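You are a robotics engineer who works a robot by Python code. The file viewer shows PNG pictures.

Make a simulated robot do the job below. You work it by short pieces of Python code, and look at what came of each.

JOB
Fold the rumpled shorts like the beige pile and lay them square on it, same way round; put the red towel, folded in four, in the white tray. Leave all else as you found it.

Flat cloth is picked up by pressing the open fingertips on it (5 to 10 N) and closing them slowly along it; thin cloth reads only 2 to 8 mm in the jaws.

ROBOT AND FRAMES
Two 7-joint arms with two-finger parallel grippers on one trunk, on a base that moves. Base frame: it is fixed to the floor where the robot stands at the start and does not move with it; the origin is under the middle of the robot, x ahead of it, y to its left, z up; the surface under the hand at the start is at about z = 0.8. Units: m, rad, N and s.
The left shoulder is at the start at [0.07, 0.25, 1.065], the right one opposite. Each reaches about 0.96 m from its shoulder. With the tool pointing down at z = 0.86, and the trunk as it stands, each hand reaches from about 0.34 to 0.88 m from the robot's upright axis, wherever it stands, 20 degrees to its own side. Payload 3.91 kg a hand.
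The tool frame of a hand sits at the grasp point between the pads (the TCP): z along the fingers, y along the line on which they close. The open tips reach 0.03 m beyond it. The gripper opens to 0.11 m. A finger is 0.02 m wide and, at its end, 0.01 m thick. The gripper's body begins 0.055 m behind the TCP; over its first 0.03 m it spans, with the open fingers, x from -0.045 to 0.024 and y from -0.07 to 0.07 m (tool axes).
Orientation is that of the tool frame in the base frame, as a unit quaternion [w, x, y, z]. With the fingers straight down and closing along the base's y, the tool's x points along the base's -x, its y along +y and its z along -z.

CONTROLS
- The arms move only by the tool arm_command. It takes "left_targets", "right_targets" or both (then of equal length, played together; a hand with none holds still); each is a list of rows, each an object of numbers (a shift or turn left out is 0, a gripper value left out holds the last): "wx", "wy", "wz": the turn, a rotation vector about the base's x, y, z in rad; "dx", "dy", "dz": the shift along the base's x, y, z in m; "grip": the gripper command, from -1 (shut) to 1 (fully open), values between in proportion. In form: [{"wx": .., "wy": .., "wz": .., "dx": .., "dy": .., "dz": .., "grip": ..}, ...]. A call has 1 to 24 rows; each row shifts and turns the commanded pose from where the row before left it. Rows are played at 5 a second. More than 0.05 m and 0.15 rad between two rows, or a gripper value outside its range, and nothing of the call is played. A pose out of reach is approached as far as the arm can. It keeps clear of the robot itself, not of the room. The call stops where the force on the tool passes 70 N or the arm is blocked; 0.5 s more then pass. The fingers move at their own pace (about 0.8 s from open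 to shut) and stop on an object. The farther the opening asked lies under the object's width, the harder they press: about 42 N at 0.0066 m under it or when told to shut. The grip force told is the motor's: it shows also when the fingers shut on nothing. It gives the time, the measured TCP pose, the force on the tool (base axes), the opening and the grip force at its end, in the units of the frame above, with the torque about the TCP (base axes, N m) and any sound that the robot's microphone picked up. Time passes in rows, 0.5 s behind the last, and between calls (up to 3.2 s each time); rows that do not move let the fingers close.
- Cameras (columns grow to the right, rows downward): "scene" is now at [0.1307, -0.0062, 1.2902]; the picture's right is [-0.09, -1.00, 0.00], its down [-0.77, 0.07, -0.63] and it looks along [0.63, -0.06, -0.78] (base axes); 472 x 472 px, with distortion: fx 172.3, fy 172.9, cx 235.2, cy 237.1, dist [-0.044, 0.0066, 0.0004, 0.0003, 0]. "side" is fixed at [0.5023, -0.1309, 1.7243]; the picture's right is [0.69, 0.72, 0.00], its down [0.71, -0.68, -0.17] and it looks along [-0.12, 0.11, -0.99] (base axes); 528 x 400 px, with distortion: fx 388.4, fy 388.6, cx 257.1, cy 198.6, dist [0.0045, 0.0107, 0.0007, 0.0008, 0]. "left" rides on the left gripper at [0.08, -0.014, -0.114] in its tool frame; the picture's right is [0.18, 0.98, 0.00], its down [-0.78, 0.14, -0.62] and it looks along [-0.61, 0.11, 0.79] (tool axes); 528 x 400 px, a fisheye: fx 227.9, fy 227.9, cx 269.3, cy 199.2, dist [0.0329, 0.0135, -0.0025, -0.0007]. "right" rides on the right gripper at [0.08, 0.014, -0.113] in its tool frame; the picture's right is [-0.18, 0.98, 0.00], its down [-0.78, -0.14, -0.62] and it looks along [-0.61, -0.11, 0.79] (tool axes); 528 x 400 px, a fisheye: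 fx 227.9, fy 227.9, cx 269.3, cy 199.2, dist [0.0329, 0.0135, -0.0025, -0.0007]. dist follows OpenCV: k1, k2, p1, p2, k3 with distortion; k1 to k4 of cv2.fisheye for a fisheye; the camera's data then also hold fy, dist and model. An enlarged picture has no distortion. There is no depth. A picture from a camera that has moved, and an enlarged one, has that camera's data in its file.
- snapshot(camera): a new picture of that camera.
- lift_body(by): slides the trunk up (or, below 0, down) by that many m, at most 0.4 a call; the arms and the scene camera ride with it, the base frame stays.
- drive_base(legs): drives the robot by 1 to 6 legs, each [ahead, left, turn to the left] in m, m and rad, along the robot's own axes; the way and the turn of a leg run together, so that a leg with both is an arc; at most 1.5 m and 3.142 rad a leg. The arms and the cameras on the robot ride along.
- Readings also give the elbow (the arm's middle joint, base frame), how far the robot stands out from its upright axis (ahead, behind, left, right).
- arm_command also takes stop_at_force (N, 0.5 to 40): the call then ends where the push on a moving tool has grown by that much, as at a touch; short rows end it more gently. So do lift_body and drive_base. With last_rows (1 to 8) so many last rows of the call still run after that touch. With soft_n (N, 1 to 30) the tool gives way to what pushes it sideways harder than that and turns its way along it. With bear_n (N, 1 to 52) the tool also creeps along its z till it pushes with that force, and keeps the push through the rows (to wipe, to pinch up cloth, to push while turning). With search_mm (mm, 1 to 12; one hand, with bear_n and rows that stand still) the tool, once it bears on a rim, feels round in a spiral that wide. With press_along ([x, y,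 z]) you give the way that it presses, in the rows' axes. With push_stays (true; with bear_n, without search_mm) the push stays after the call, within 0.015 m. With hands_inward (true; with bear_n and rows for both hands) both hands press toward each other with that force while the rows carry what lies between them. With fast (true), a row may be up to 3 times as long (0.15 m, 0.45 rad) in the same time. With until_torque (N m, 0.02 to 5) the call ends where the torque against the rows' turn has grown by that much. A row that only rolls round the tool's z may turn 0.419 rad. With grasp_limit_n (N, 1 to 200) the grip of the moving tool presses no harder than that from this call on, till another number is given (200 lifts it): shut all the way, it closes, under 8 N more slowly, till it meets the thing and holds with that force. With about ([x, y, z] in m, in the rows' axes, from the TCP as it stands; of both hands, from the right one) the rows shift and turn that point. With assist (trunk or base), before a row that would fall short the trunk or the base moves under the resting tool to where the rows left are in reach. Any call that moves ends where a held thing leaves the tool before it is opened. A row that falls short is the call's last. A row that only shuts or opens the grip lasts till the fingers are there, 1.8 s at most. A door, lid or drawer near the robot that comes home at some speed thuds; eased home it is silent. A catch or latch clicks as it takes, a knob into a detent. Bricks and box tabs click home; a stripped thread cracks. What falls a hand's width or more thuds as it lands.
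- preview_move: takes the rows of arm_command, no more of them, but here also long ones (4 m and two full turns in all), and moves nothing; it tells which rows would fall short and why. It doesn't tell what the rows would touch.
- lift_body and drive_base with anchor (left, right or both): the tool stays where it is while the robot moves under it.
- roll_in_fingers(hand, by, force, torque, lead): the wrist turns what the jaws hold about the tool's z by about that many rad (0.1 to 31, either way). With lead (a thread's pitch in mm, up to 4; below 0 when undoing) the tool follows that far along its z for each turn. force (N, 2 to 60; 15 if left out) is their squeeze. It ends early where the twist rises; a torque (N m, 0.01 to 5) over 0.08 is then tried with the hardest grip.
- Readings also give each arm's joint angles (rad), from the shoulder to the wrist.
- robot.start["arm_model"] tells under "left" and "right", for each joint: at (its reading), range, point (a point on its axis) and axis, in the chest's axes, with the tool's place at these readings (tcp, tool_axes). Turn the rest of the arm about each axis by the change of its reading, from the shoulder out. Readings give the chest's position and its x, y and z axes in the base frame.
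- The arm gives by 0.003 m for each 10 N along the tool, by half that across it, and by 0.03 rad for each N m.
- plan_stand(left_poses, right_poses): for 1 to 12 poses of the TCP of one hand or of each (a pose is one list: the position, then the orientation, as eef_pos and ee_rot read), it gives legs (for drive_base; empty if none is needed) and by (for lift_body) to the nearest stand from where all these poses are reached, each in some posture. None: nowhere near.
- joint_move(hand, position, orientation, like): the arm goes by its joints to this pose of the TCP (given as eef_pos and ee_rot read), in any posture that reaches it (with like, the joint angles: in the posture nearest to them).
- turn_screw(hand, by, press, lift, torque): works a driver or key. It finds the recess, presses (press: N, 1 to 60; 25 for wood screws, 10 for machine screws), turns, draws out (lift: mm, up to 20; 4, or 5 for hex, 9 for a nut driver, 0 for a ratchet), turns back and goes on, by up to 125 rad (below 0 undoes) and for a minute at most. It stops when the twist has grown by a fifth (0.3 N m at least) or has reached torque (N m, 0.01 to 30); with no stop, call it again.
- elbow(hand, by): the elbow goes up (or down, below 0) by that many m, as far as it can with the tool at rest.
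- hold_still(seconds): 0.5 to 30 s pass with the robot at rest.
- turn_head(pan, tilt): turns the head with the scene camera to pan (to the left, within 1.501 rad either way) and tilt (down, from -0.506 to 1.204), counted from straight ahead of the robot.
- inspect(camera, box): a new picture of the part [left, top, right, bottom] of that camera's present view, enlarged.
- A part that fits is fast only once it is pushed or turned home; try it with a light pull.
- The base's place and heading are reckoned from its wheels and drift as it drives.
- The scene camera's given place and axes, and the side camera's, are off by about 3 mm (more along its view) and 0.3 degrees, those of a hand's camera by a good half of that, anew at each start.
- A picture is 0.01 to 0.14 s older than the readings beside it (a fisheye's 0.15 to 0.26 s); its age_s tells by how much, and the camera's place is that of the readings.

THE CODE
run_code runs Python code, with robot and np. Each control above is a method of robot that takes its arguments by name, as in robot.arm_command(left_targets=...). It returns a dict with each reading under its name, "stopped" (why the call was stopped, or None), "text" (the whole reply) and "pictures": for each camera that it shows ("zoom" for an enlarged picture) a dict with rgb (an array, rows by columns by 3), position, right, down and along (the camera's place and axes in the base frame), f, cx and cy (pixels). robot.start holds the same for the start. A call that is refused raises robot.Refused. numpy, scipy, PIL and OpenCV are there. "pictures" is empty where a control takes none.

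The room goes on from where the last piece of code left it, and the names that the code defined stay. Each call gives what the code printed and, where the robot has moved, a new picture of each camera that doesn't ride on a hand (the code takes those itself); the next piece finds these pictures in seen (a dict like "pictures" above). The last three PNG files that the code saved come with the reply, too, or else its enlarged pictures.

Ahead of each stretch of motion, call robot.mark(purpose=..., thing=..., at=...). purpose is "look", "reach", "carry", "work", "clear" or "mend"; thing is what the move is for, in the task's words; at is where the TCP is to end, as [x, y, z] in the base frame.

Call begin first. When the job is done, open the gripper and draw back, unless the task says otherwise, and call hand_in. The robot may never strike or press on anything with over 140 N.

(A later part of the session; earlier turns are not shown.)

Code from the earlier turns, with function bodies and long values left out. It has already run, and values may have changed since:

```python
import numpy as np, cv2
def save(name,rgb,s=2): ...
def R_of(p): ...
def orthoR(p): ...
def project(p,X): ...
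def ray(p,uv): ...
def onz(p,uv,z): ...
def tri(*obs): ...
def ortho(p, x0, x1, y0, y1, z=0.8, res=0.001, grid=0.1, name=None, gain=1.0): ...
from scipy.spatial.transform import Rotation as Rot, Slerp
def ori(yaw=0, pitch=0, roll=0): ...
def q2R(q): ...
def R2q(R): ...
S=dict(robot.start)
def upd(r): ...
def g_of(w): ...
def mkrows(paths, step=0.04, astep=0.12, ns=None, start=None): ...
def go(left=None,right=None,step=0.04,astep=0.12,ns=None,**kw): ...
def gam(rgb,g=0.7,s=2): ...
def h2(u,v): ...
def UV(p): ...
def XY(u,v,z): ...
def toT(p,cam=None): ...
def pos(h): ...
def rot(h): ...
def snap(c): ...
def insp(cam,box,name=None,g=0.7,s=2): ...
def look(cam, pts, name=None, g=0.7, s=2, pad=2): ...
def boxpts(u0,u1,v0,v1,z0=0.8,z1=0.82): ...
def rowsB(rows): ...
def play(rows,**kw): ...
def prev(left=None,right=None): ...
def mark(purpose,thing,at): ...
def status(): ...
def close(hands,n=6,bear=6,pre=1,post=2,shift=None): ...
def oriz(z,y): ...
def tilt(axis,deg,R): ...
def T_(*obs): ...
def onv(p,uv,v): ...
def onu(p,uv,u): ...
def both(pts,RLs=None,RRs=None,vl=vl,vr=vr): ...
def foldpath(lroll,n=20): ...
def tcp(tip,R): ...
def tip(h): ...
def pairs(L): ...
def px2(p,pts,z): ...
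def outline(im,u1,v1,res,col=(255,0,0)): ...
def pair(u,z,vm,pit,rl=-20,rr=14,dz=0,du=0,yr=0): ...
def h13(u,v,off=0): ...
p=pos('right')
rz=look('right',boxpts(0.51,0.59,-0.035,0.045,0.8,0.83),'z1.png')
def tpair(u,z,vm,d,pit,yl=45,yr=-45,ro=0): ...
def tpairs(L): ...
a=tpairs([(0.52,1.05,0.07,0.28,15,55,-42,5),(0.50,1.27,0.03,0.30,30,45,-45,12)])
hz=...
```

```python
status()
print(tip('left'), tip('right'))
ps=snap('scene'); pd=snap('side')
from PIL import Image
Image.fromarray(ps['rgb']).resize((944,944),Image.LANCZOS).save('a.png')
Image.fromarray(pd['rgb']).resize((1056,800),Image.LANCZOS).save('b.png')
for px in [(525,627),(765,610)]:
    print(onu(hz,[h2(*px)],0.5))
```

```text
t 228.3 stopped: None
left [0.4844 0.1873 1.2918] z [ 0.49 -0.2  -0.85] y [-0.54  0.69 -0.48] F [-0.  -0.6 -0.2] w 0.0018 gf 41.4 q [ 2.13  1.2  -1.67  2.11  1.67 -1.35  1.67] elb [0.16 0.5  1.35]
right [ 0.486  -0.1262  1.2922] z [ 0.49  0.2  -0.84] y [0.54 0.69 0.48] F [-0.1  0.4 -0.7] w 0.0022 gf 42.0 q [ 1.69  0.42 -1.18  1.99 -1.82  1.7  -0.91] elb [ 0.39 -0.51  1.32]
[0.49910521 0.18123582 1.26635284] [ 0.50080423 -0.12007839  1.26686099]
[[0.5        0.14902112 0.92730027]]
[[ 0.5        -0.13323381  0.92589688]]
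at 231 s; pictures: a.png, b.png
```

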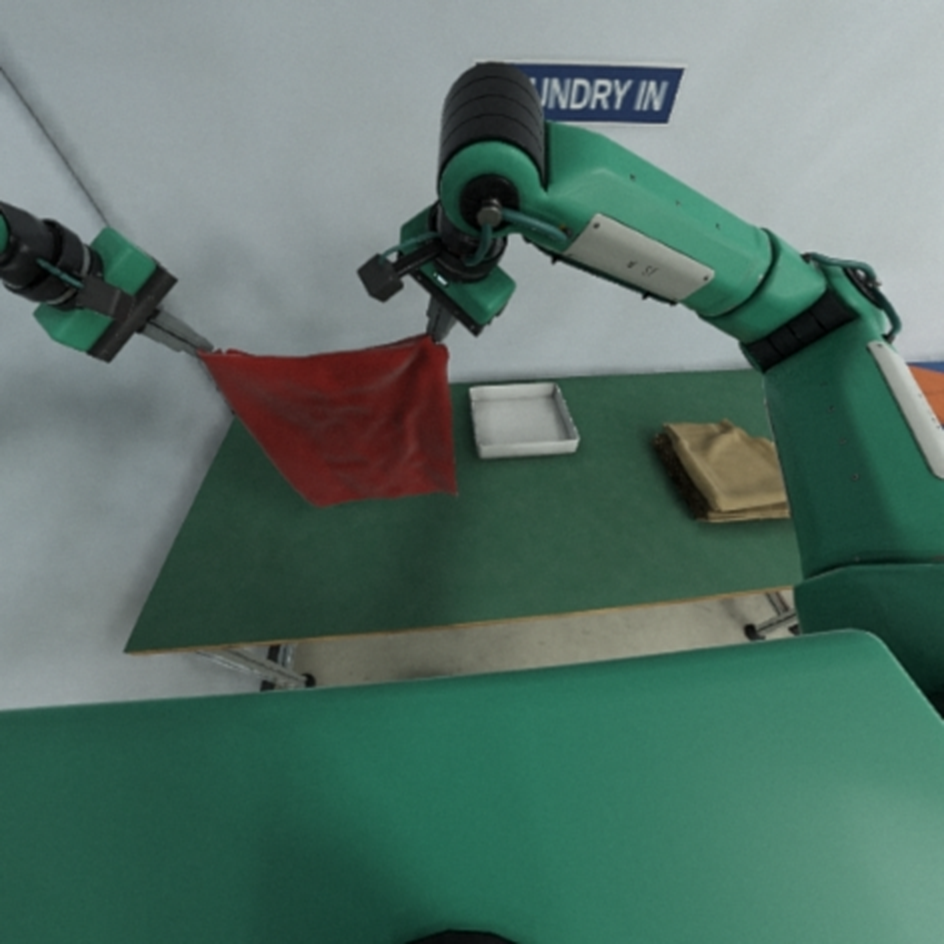

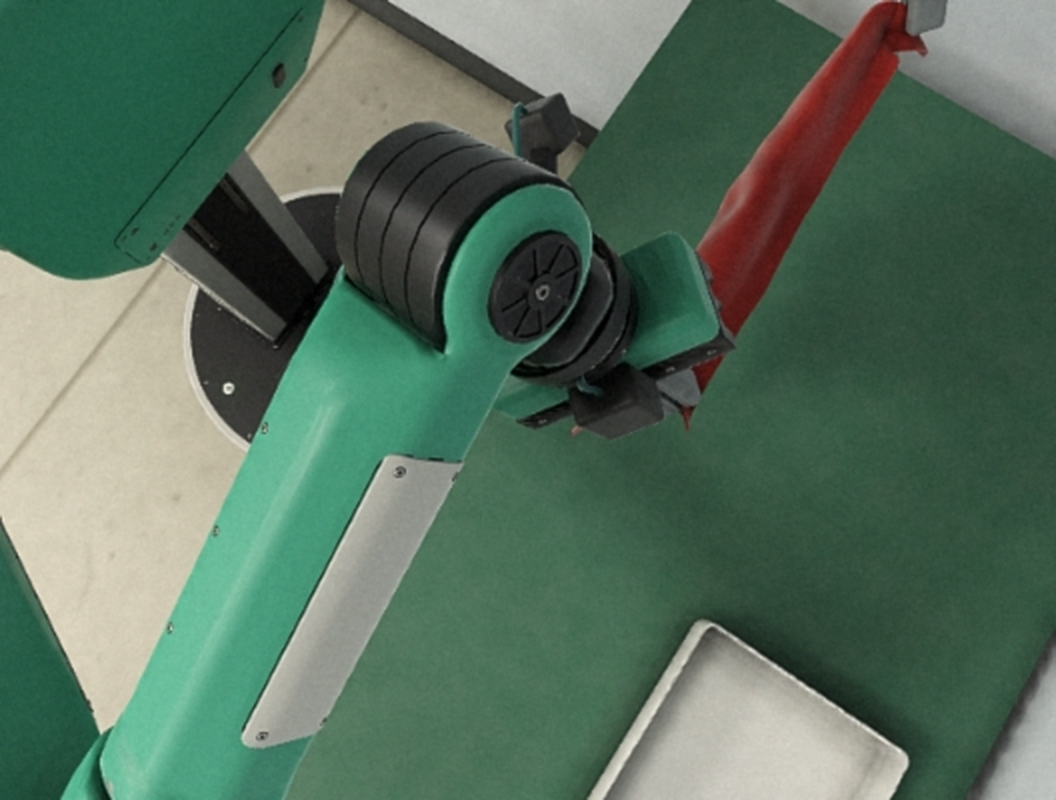

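```python
hz=insp('scene',[85,150,245,270],'a.png',0.6)
pl=snap('left'); pr=snap('right')
Image.fromarray(gam(pl['rgb'],0.7,2)).save('b.png')
Image.fromarray(gam(pr['rgb'],0.7,2)).save('c.png')
```

```text
at 231 s; pictures: a.png, b.png, c.png
```

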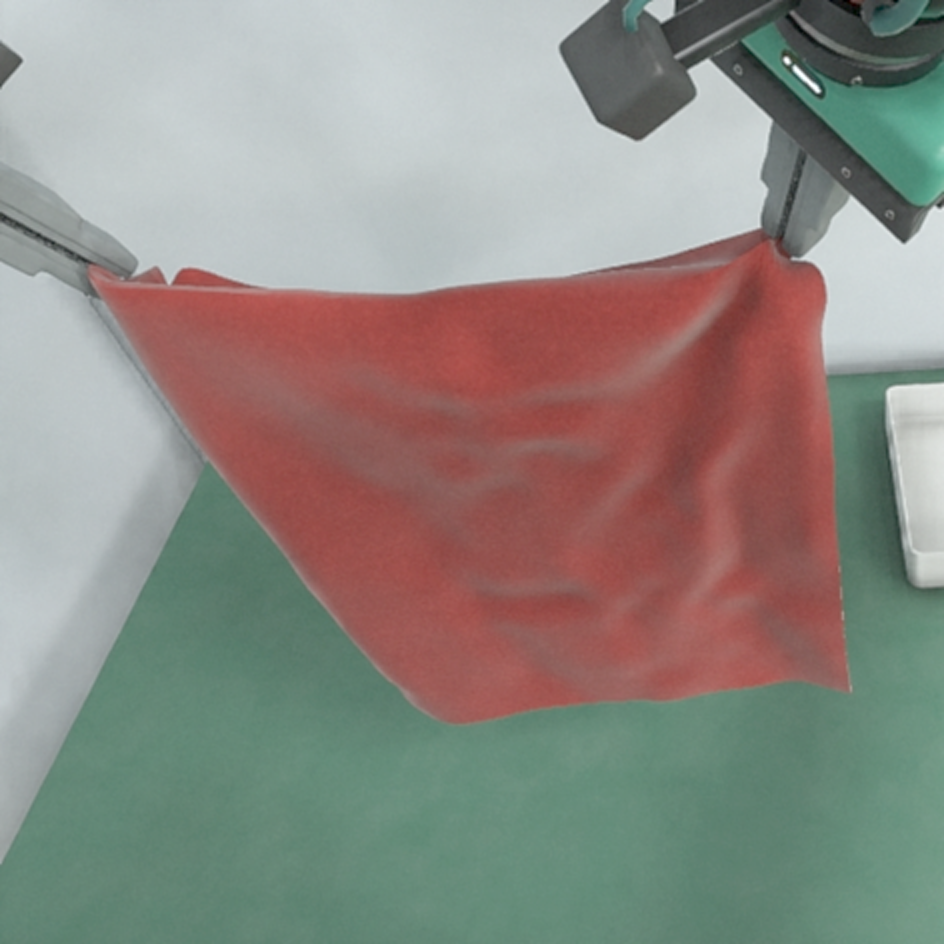

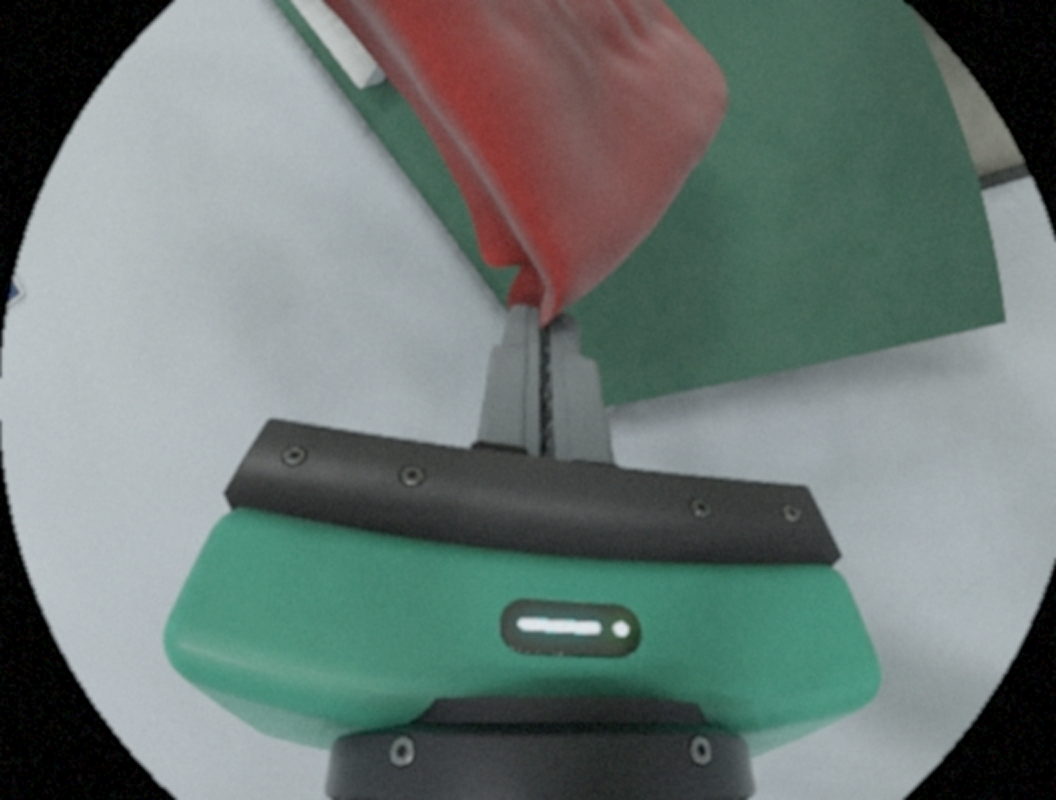

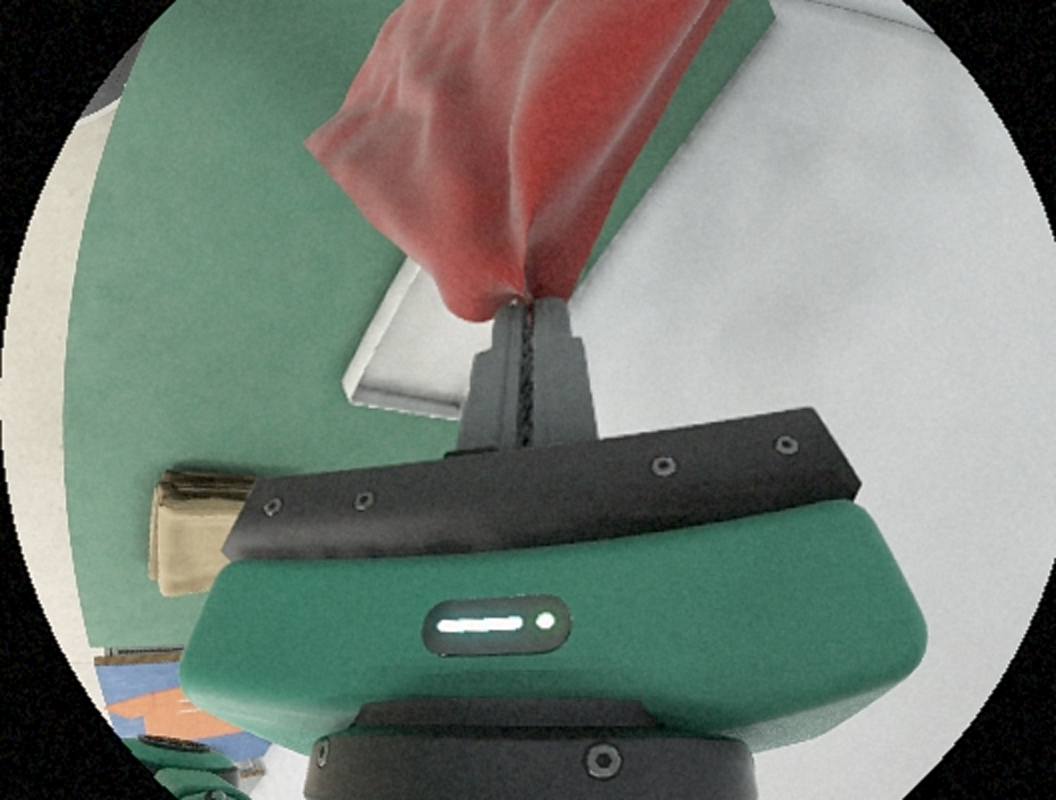

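```python
print(T_((hz,(850,690)),(pr,(303,145))))
print(T_((hz,(455,722)),(pl,(722,85))))
print(T_((hz,(400,688)),(pl,(690,170))))
print(T_((hz,(820,275)),(pr,(465,315))))
z1=insp('scene',[140,220,185,265],'a.png',0.6)
z2=insp('left',[290,0,390,100],'b.png',0.7)
z3=insp('side',[330,0,480,150],'c.png',0.7)
```

```text
(array([ 0.4521, -0.1321,  0.9841]), [0.0025, 0.0025])
(array([0.4728, 0.1353, 0.9498]), [0.0011, 0.0011])
(array([0.5512, 0.2006, 0.8995]), [0.0075, 0.0075])
(array([ 0.4703, -0.1254,  1.2644]), [0.0008, 0.0008])
at 231 s; pictures: a.png, b.png, c.png
```

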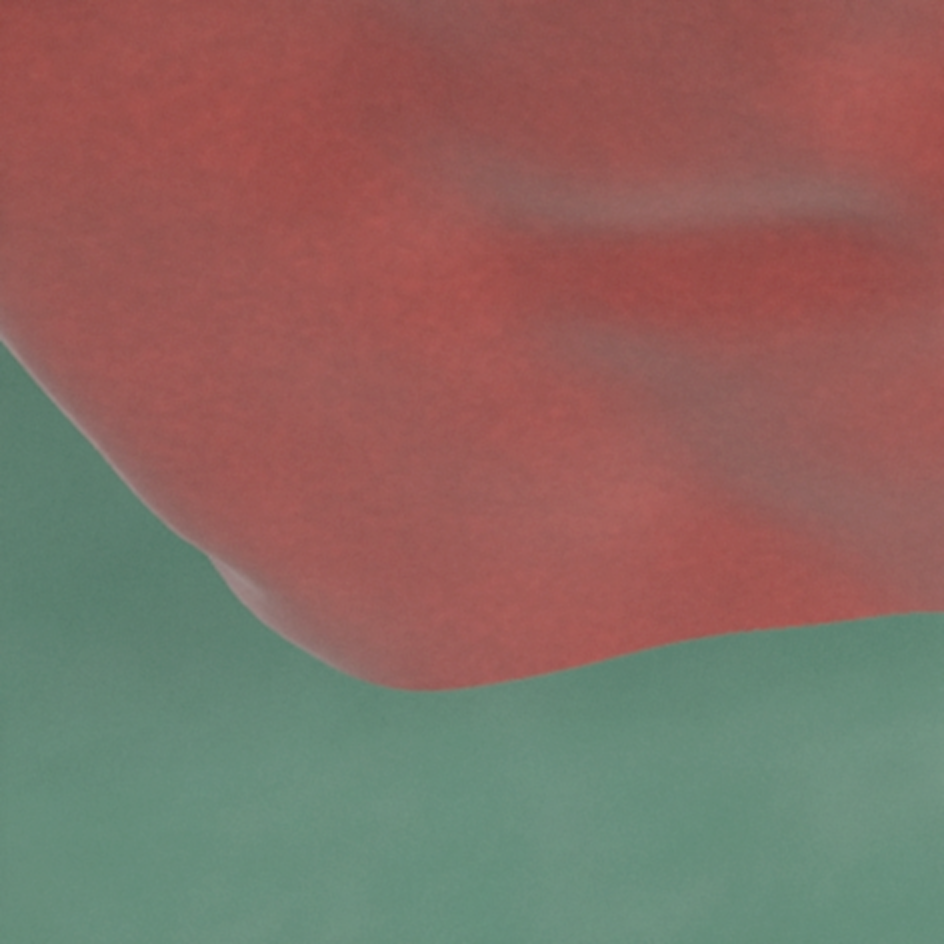

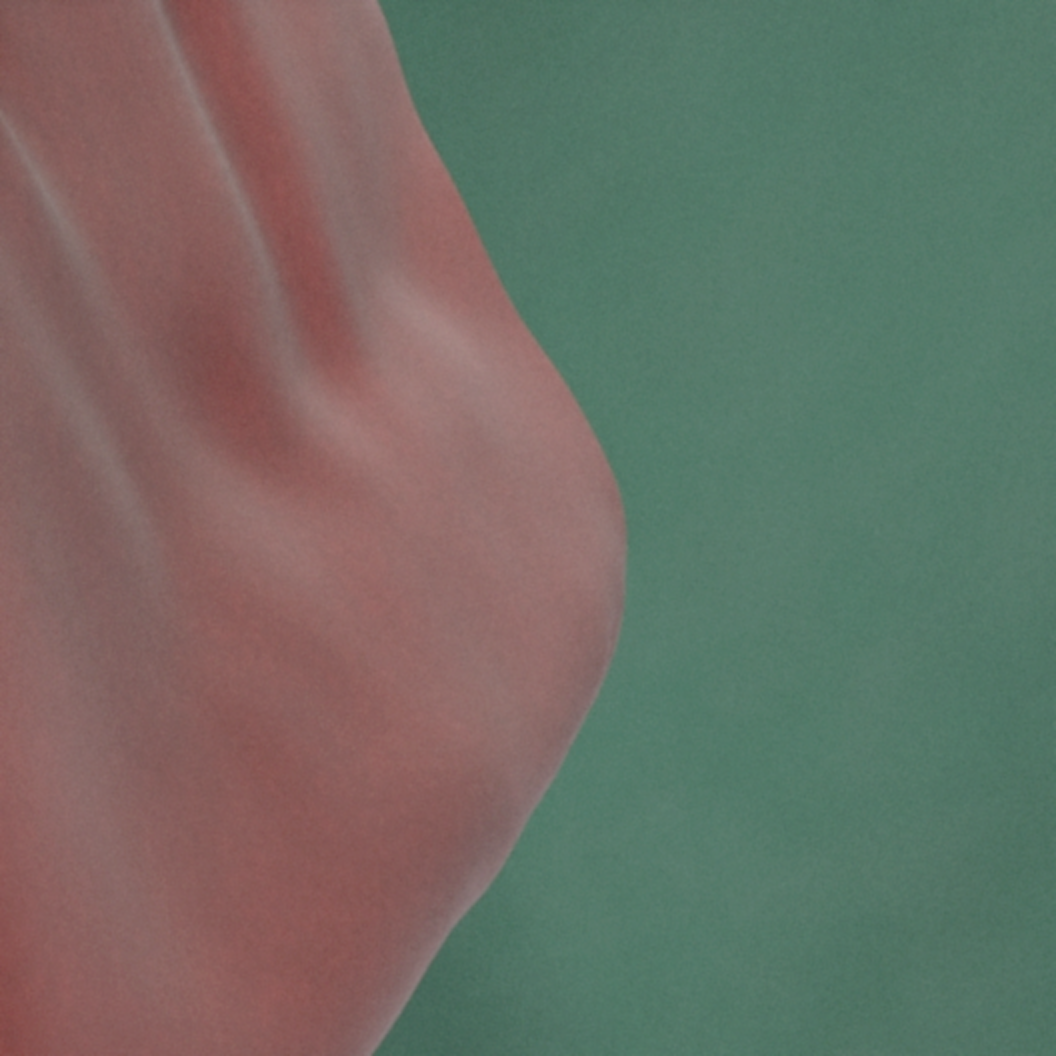

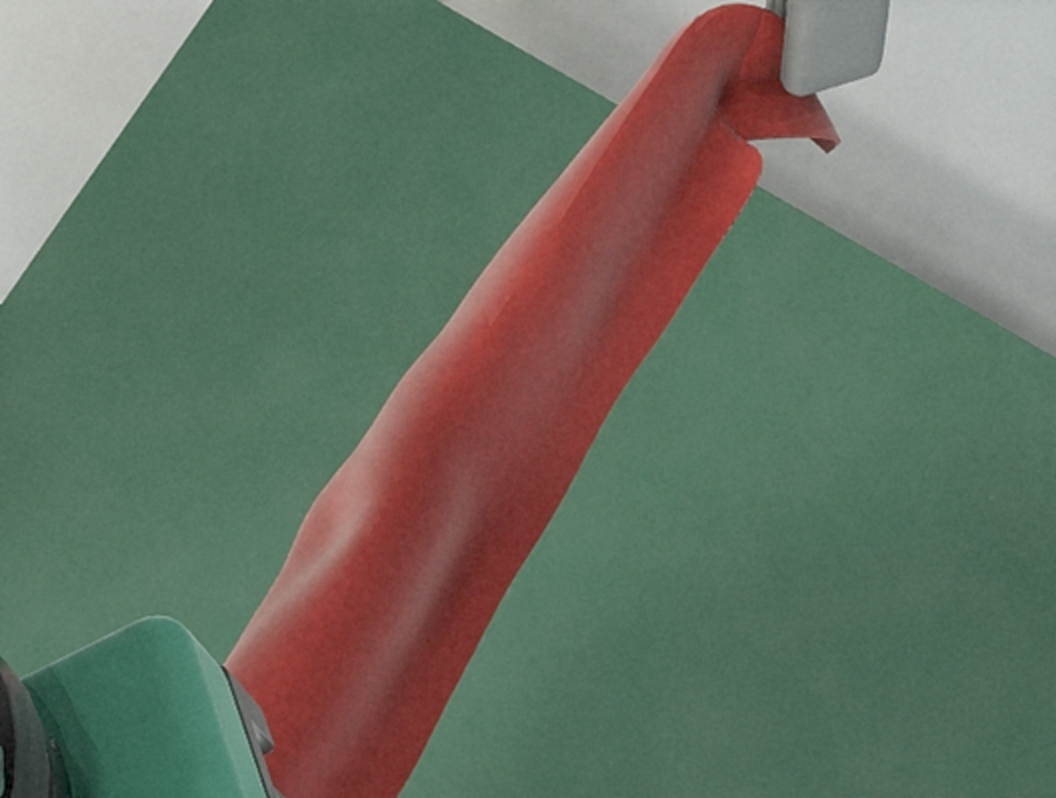

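```python
tl=tip('left'); tr=tip('right')
def cube(c,r): return boxpts(c[0]-r,c[0]+r,c[1]-r,c[1]+r,c[2]-r,c[2]+r)
a=look('scene',cube(tl+[0.01,-0.01,-0.01],0.05),'a.png',0.6)
b=look('side',cube(tl+[0.01,-0.01,-0.01],0.045),'b.png',0.7)
c=insp('left',[215,100,315,190],'c.png',0.7)
print(project(a,tl[None])*2,project(b,tl[None])*2,project(c,tl[None])*2)
```

```text
[[458.33278627 467.69839864]] [[508.48152106 127.87588262]] [[566.77355461 745.25336682]]
at 231 s; pictures: a.png, b.png, c.png
```

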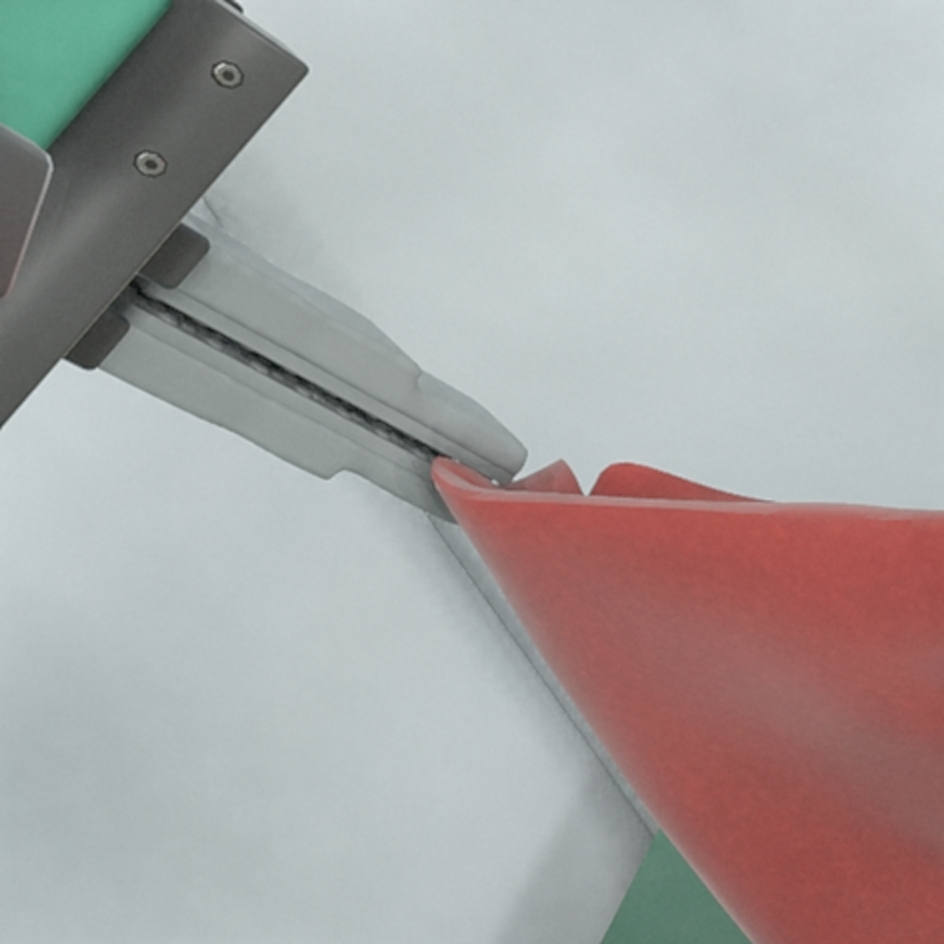

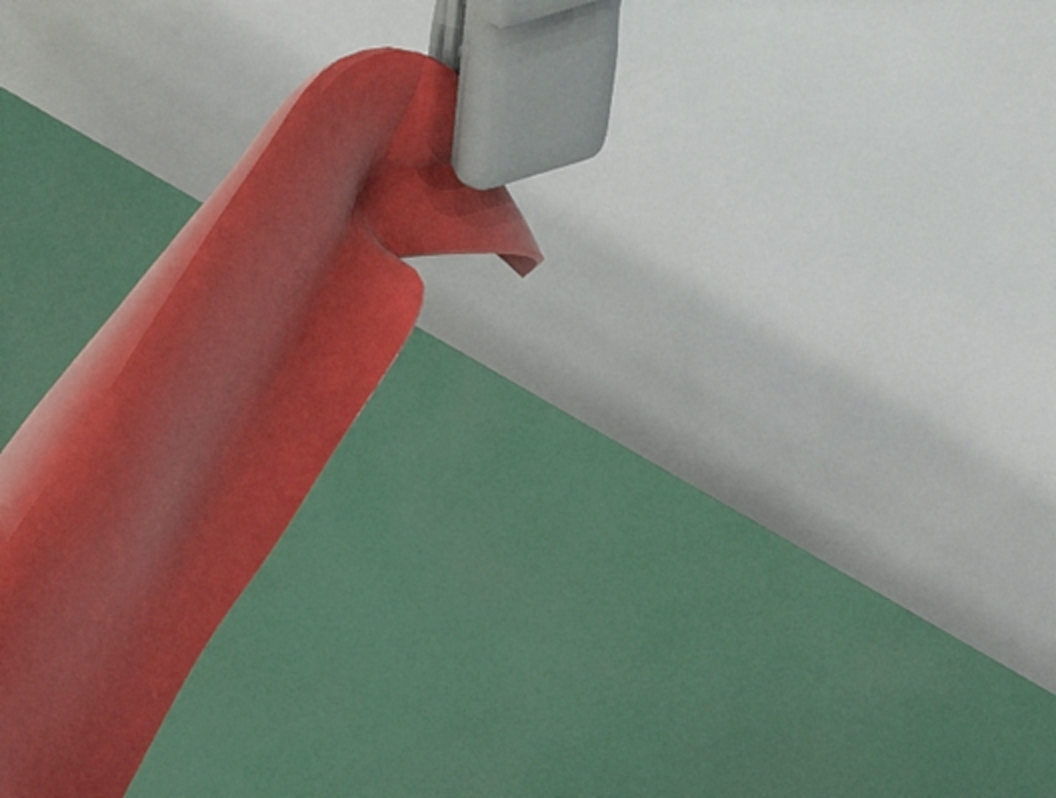

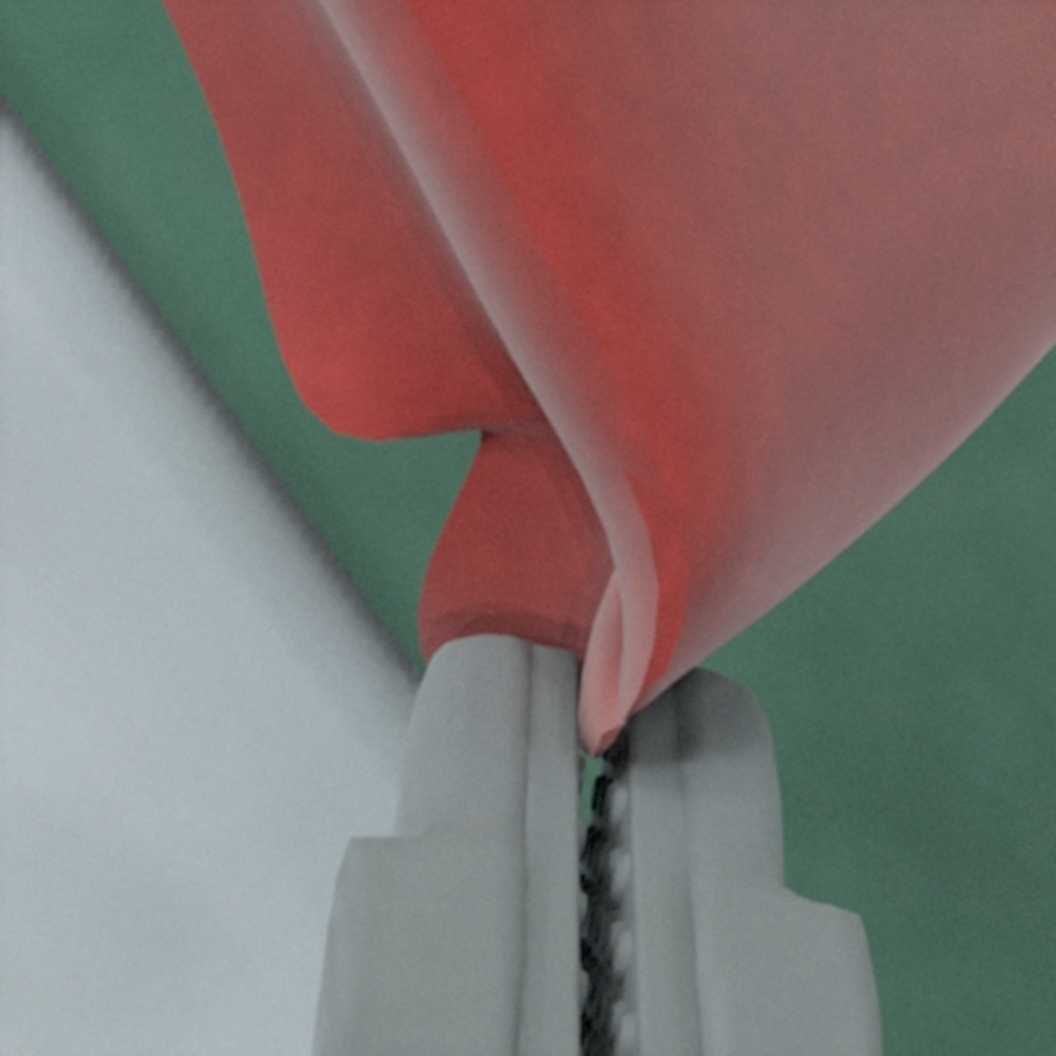

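```python
def tp2(cu,cv,z,d,pit,yl,yr,ro,phi):
    Rz=Rot.from_euler('z',phi,degrees=True)
    Rl=Rz*tilt([0,1,0],-pit,tilt([1,0,0],-ro,ori(yl)));Rr=Rz*tilt([0,1,0],-pit,tilt([1,0,0],ro,ori(yr)))
    off=Rz.apply([0,d/2,0]); c=np.array([cu,cv,z])
    return (tcp(c+off,Rl),Rl,None),(tcp(c-off,Rr),Rr,None)
def tps(L):
    P_=[tp2(*a) for a in L]; return dict(left=[p[0] for p in P_],right=[p[1] for p in P_])
A=np.array([0.50,0.03,1.27,0.30,30,45,-45,12,0.]); B=np.array([0.55,-0.09,1.27,0.303,30,78,-50,-5,-90.])
L=[A+(B-A)*k/8 for k in range(1,9)]
print(prev(**tps(L)))
print(S['text'] if isinstance(S,dict) and 'text' in S else S)
```

```text
preview: every row is in reach
True
time_s: 228.3
left_eef_pos: [0.4334, 0.2862, 1.2918]
left_ee_rot: [0.219, -0.439, 0.855, -0.167]
left_force: [0.1, -0.6, -0.2]
left_moment: [0.07, 0.07, 0.08]
left_grip_width: 0.0018
left_grasp_force: 41.4
left_joint angles: [2.131, 1.204, -1.674, 2.107, 1.67, -1.346, 1.674]
left_elbow: [0.0518, 0.525, 1.3541]
right_eef_pos: [0.5017, -0.0198, 1.2922]
right_ee_rot: [0.181, 0.244, 0.929, 0.212]
right_force: [-0.2, 0.4, -0.7]
right_moment: [-0.06, -0.02, -0.04]
right_grip_width: 0.0022
right_grasp_force: 42.0
right_joint angles: [1.691, 0.424, -1.18, 1.99, -1.817, 1.698, -0.909]
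right_elbow: [0.4911, -0.418, 1.322]
left joints allow a turn about the tool's z of: [4.538, -1.222]
right joints allow a turn about the tool's z of: [4.014, -2.094]
trunk travel left (down, up): [-0.705, 0.235]
robot x, y, heading: [-0.0187, -0.1236, 0.213]
stands out: [0.56, 0.29, 0.69, 0.47]
chest position: [-0.0176, -0.1194, 1.2696]
chest axes: [[0.9775, 0.2107, -0.0034], [-0.2108, 0.9775, -0.0011], [0.0031, 0.0018, 1.0]]
head pan, tilt: [-0.089, 0.887]
at 231 s; pictures: scene, side
```

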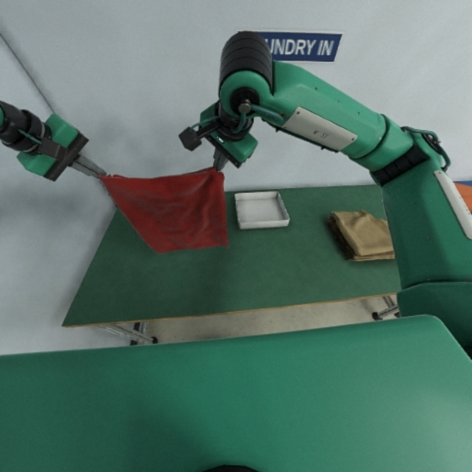

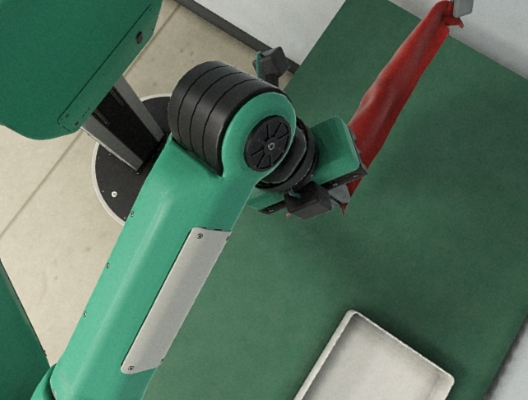

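```python
def seq(cu,v0):
    L2=[(cu,v0,1.16,0.303,30,78,-50,-5,-90),(cu,v0+0.06,1.09,0.303,30,75,-50,-5,-90),(cu,v0+0.17,0.96,0.303,30,65,-50,-5,-90),
        (cu,v0+0.11,0.93,0.303,25,55,-48,-5,-90),(cu,v0+0.04,0.87,0.303,20,50,-45,-5,-90),(cu,v0+0.02,0.81,0.303,15,45,-45,-5,-90)]
    return L2
L1=[A+(B-A)*k/3 for k in range(1,4)]
print(prev(**tps(L1+seq(0.55,-0.12))))
```

```text
preview: every row is in reach
True
at 231 s; pictures: scene, side
```

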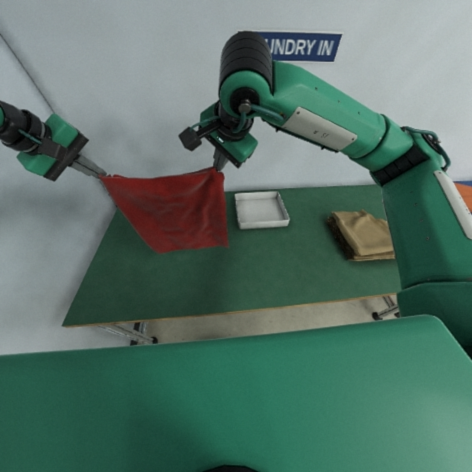

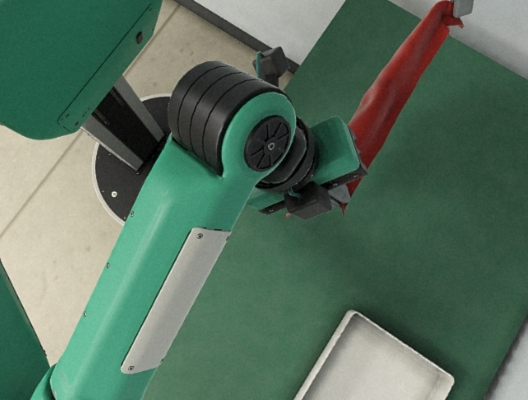

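```python
B=np.array([0.55,-0.12,1.19,0.303,30,78,-50,-5,-90.])
L=[A+(B-A)*k/8 for k in range(1,9)]
mark('work','red towel: bring it over the free table to lay it down for the first fold',tps([B])['left'][0][0])
go(**tps(L),step=0.03,astep=0.10)
status()
hz=look('scene',boxpts(0.36,0.74,-0.2,-0.02,0.8,1.22),'a.png',0.6)
sz=look('side',boxpts(0.36,0.74,-0.2,-0.02,0.8,1.22),'b.png',0.7)
pl=snap('left'); pr=snap('right')
Image.fromarray(np.vstack([gam(pl['rgb'],0.7,1.5),gam(pr['rgb'],0.7,1.5)])).save('c.png')
```

```text
note: ["left joints allow a turn about the tool's z of: [3.491, -2.793]", "right joints allow a turn about the tool's z of: [2.443, -3.84]"]
t 236.6 stopped: None
left [ 0.6985 -0.1056  1.2155] z [ 0.09 -0.5  -0.86] y [ 0.2   0.85 -0.48] F [ 0.2  0.2 -0.1] w 0.0018 gf 42.4 q [ 1.73  0.31 -1.55  1.1   1.98 -1.25  0.59] elb [0.41 0.24 1.33]
right [ 0.4009 -0.1059  1.2158] z [-0.08 -0.5  -0.86] y [ 0.64 -0.69  0.34] F [ 0.3  1.4 -1. ] w 0.0022 gf 42.3 q [ 2.2   0.03 -1.93  1.71 -0.94  1.74  0.77] elb [ 0.35 -0.36  1.5 ]
at 238 s; pictures: scene, side, a.png, b.png, c.png
```

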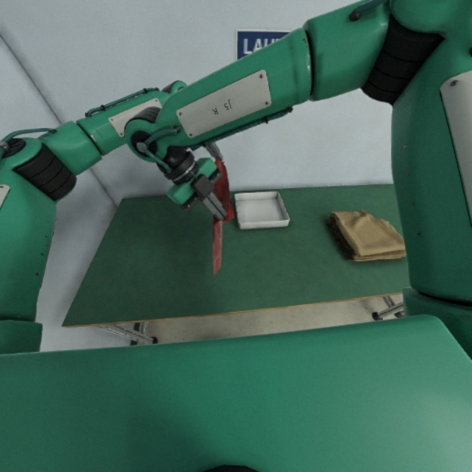

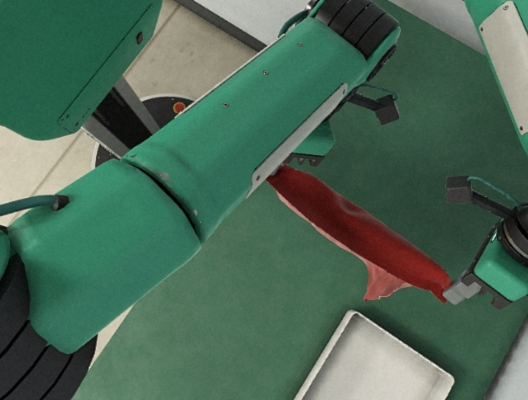

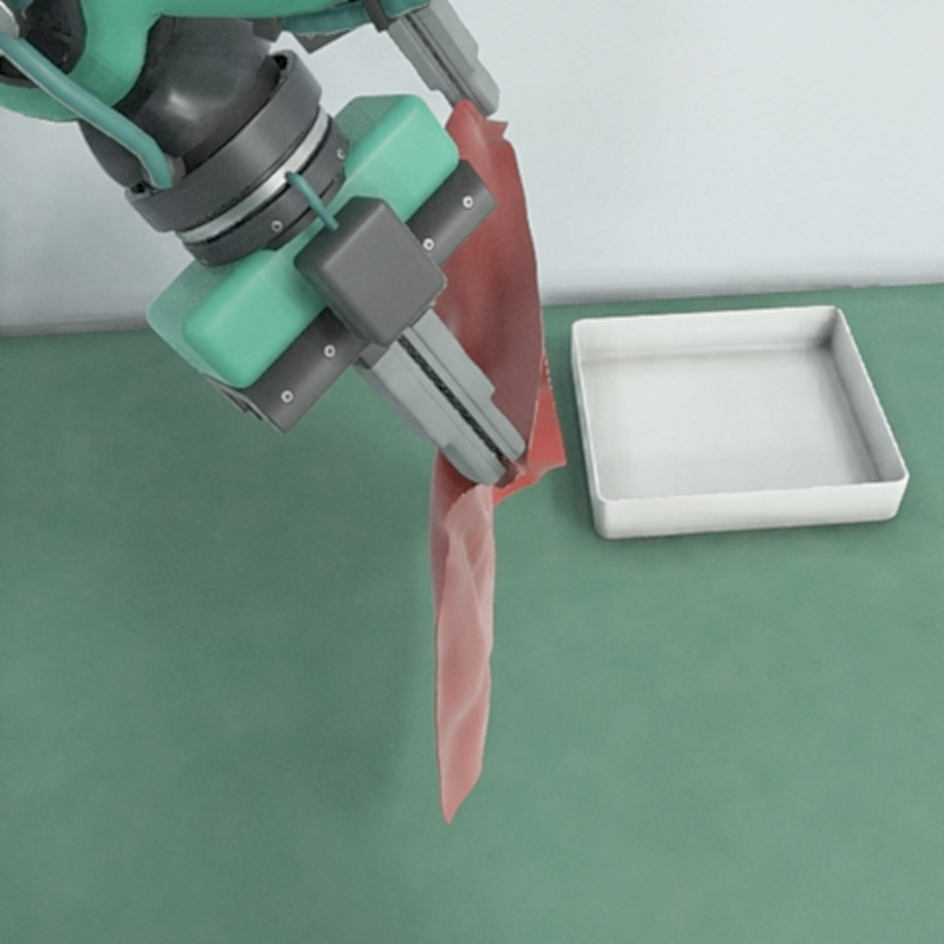

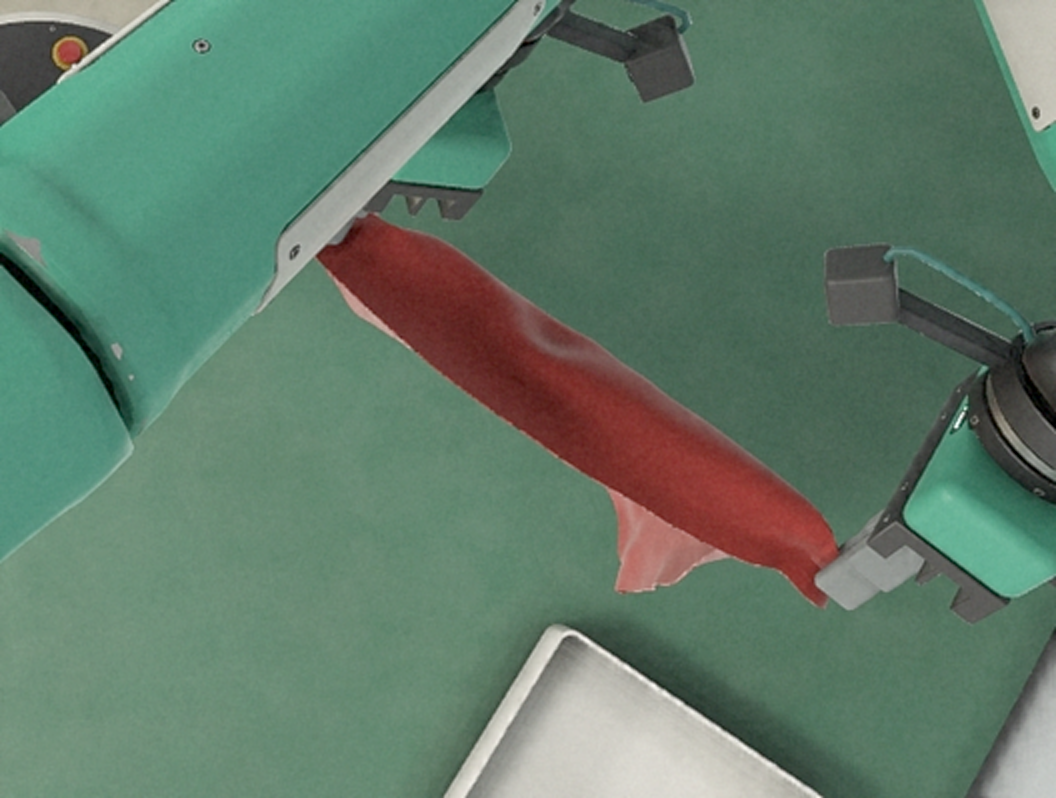

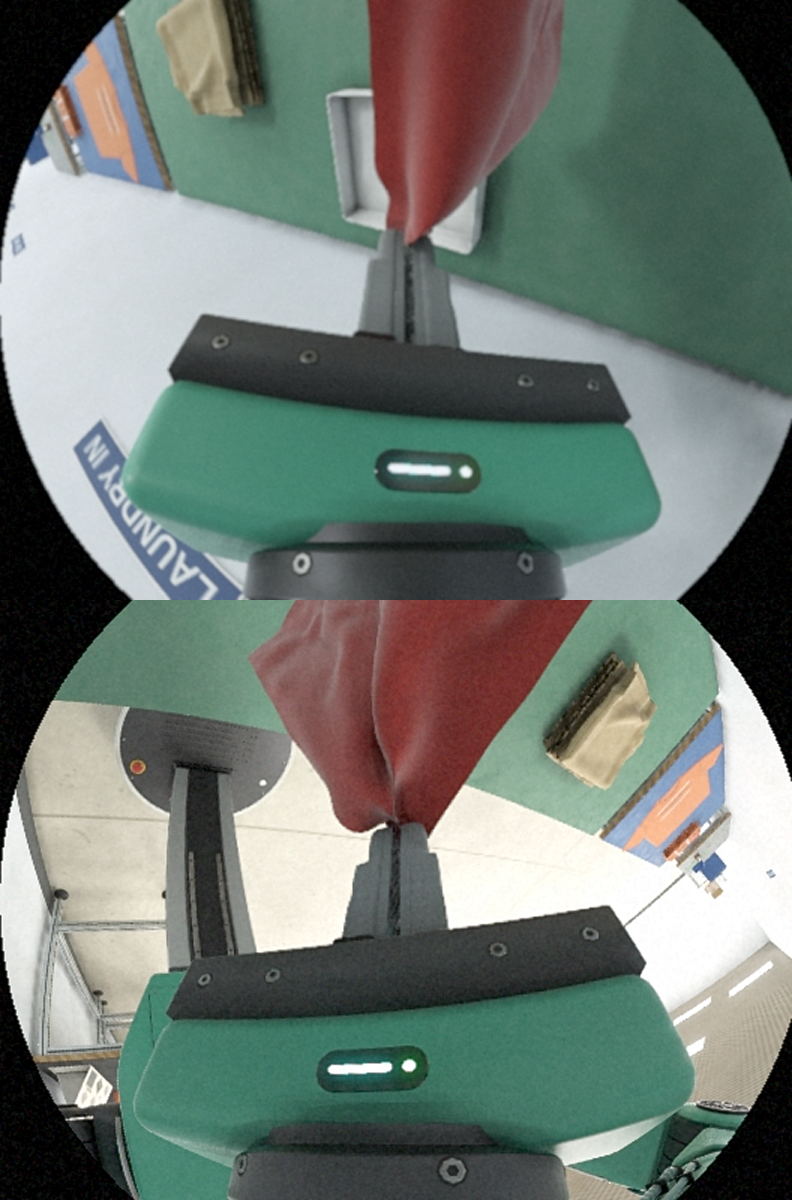

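```python
print(T_((hz,(566,463)),(sz,(615,592))))
print(T_((hz,(449,822)),(pr,(249/1.5*2,58/1.5*2))))
print(T_((hz,(507,122)),(sz,(825,605))))
a=look('side',boxpts(0.62,0.72,-0.2,-0.08,0.86,1.0),'a.png',0.7)
b=look('scene',boxpts(0.62,0.72,-0.2,-0.08,0.84,1.0),'b.png',0.6)
```

```text
(array([ 0.6953, -0.1653,  0.8988]), [0.0054, 0.0054])
(array([ 0.3914, -0.0703,  0.8906]), [0.0005, 0.0005])
(array([ 0.7048, -0.1355,  1.1767]), [0.0016, 0.0016])
at 239 s; pictures: a.png, b.png
```

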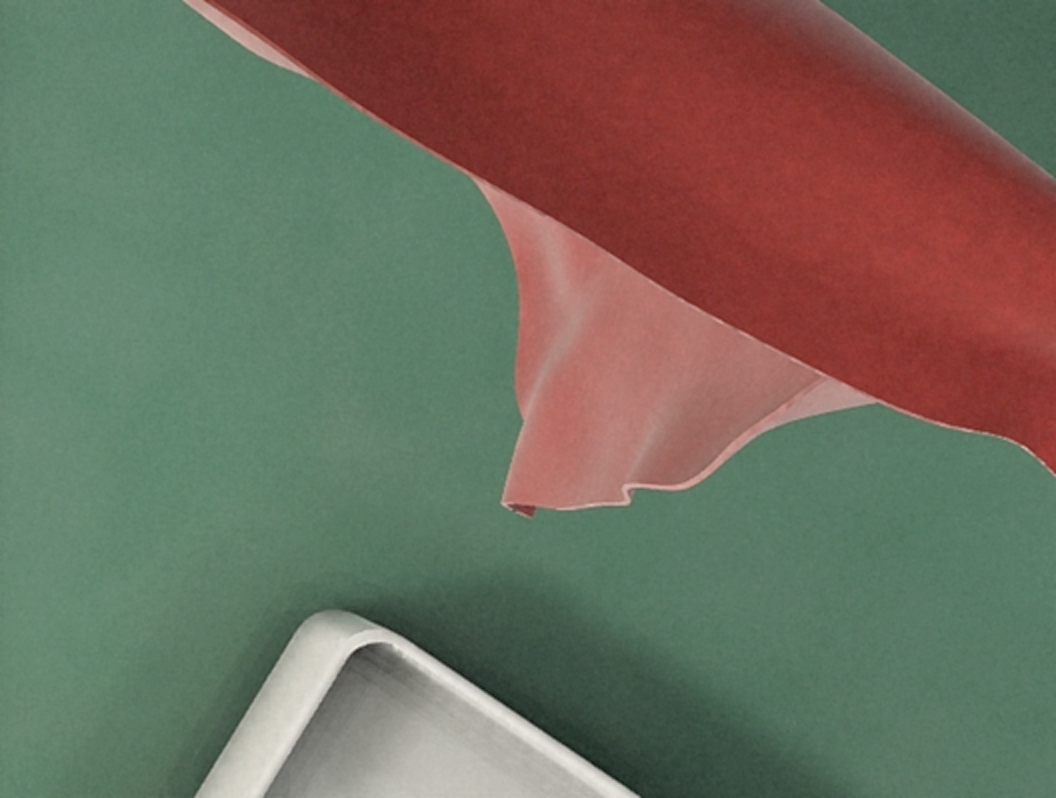

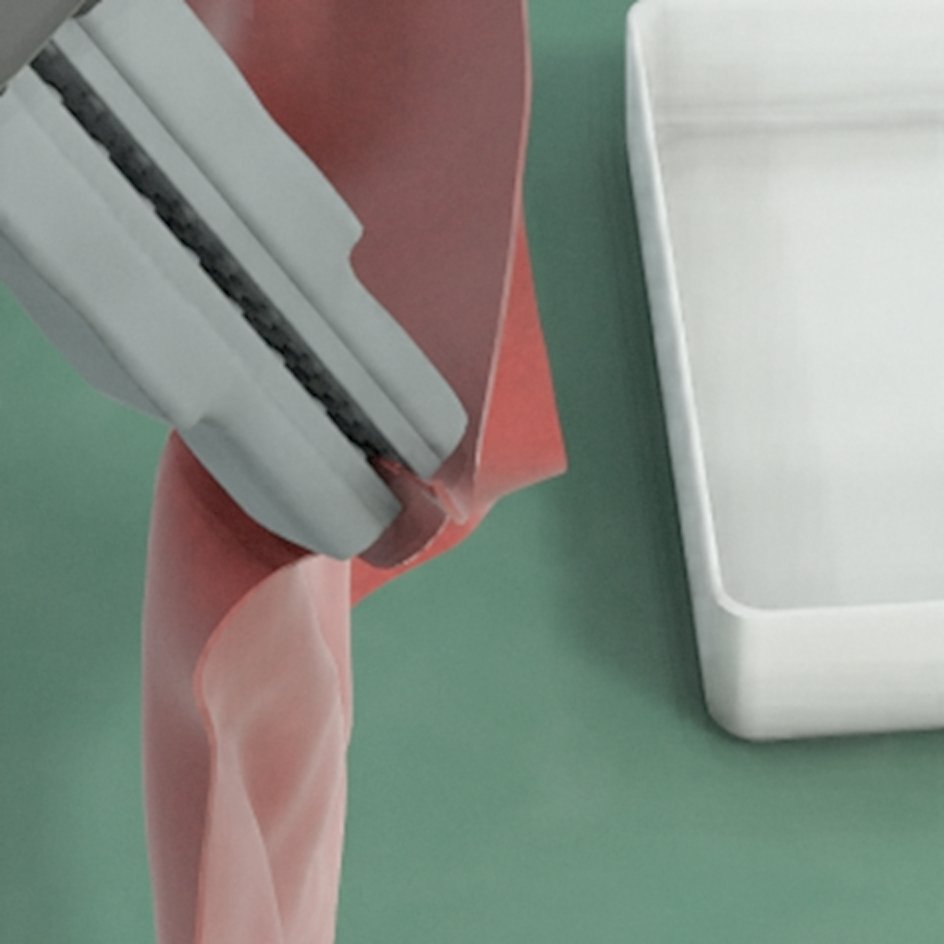

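```python
L=[(0.55,-0.105,1.135,0.303,32,78,-50,-5,-90),(0.55,-0.04,1.10,0.303,35,78,-50,-5,-90),(0.55,0.04,1.05,0.303,35,75,-50,-5,-90),(0.55,0.10,0.995,0.303,35,70,-50,-5,-90)]
if prev(**tps(L)):
    mark('work','red towel: lay its lower half flat on the table',tps(L)['left'][-1][0])
    go(**tps(L),step=0.022,astep=0.10)
    status()
    hz=look('scene',boxpts(0.36,0.74,-0.15,0.12,0.8,1.0),'a.png',0.6)
    sz=look('side',boxpts(0.36,0.74,-0.15,0.12,0.8,1.0),'b.png',0.7)
```

```text
preview: right hand would fall short: row 4 (row 4: joint 2, 6 at its end (1 is at the shoulder); short by 0.063 m and 0.0 rad; no clear posture reaches the last pose from here; it does with the base 0.071 m ahead and 0.071 to the left; it does with the tool turned by [0.262, 0.017, 0.0] rad about the base axes; with assist the robot looks for a place from which the rows are in reach)
at 239 s; pictures: scene, side
```

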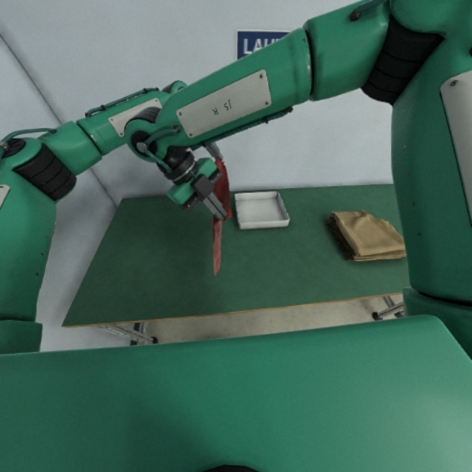

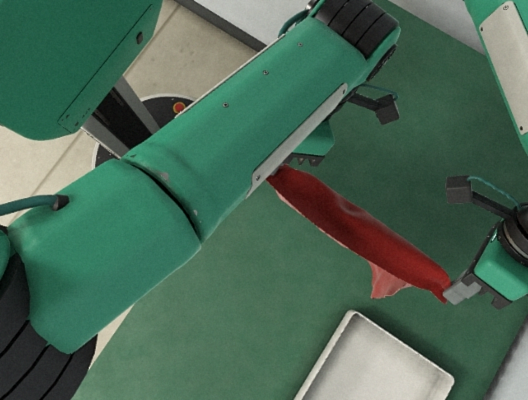

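```python
def tp2(cu,cv,z,d,pit,yl,yr,ro,phi,pr_=None):
    if pr_ is None: pr_=pit
    Rz=Rot.from_euler('z',phi,degrees=True)
    Rl=Rz*tilt([0,1,0],-pit,tilt([1,0,0],-ro,ori(yl)));Rr=Rz*tilt([0,1,0],-pr_,tilt([1,0,0],ro,ori(yr)))
    off=Rz.apply([0,d/2,0]); c=np.array([cu,cv,z])
    return (tcp(c+off,Rl),Rl,None),(tcp(c-off,Rr),Rr,None)
L=[(0.55,-0.11,1.135,0.303,32,78,-50,-5,-90,30),(0.55,-0.05,1.10,0.303,35,78,-50,-5,-90,27),(0.55,0.025,1.05,0.303,35,75,-50,-5,-90,22),(0.55,0.085,0.995,0.303,35,70,-50,-5,-90,17)]
if prev(**tps(L)):
    mark('work','red towel: lay its lower half flat on the table',tps(L)['left'][-1][0])
    go(**tps(L),step=0.022,astep=0.10)
    status()
    hz=look('scene',boxpts(0.36,0.74,-0.15,0.12,0.8,1.0),'a.png',0.6)
    sz=look('side',boxpts(0.36,0.74,-0.15,0.12,0.8,1.0),'b.png',0.7)
```

```text
preview: every row is in reach
note: ["left joints allow a turn about the tool's z of: [2.967, -3.316]", "right joints allow a turn about the tool's z of: [0.873, -3.84]"]
t 242.3 stopped: None
left [0.7    0.1035 1.0192] z [ 0.08 -0.57 -0.82] y [ 0.34  0.79 -0.51] F [0.3 0.3 0. ] w 0.0018 gf 42.1 q [ 1.42  0.67 -1.55  1.17  2.02 -1.12  0.02] elb [0.35 0.37 1.22]
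right [0.4016 0.0941 1.0233] z [-0.09 -0.29 -0.95] y [ 0.64 -0.75  0.17] F [ 0.4  1.3 -0.8] w 0.002 gf 41.8 q [ 1.74 -0.37 -1.93  1.26 -1.2   1.52  0.85] elb [ 0.38 -0.2   1.33]
at 243 s; pictures: scene, side, a.png, b.png
```

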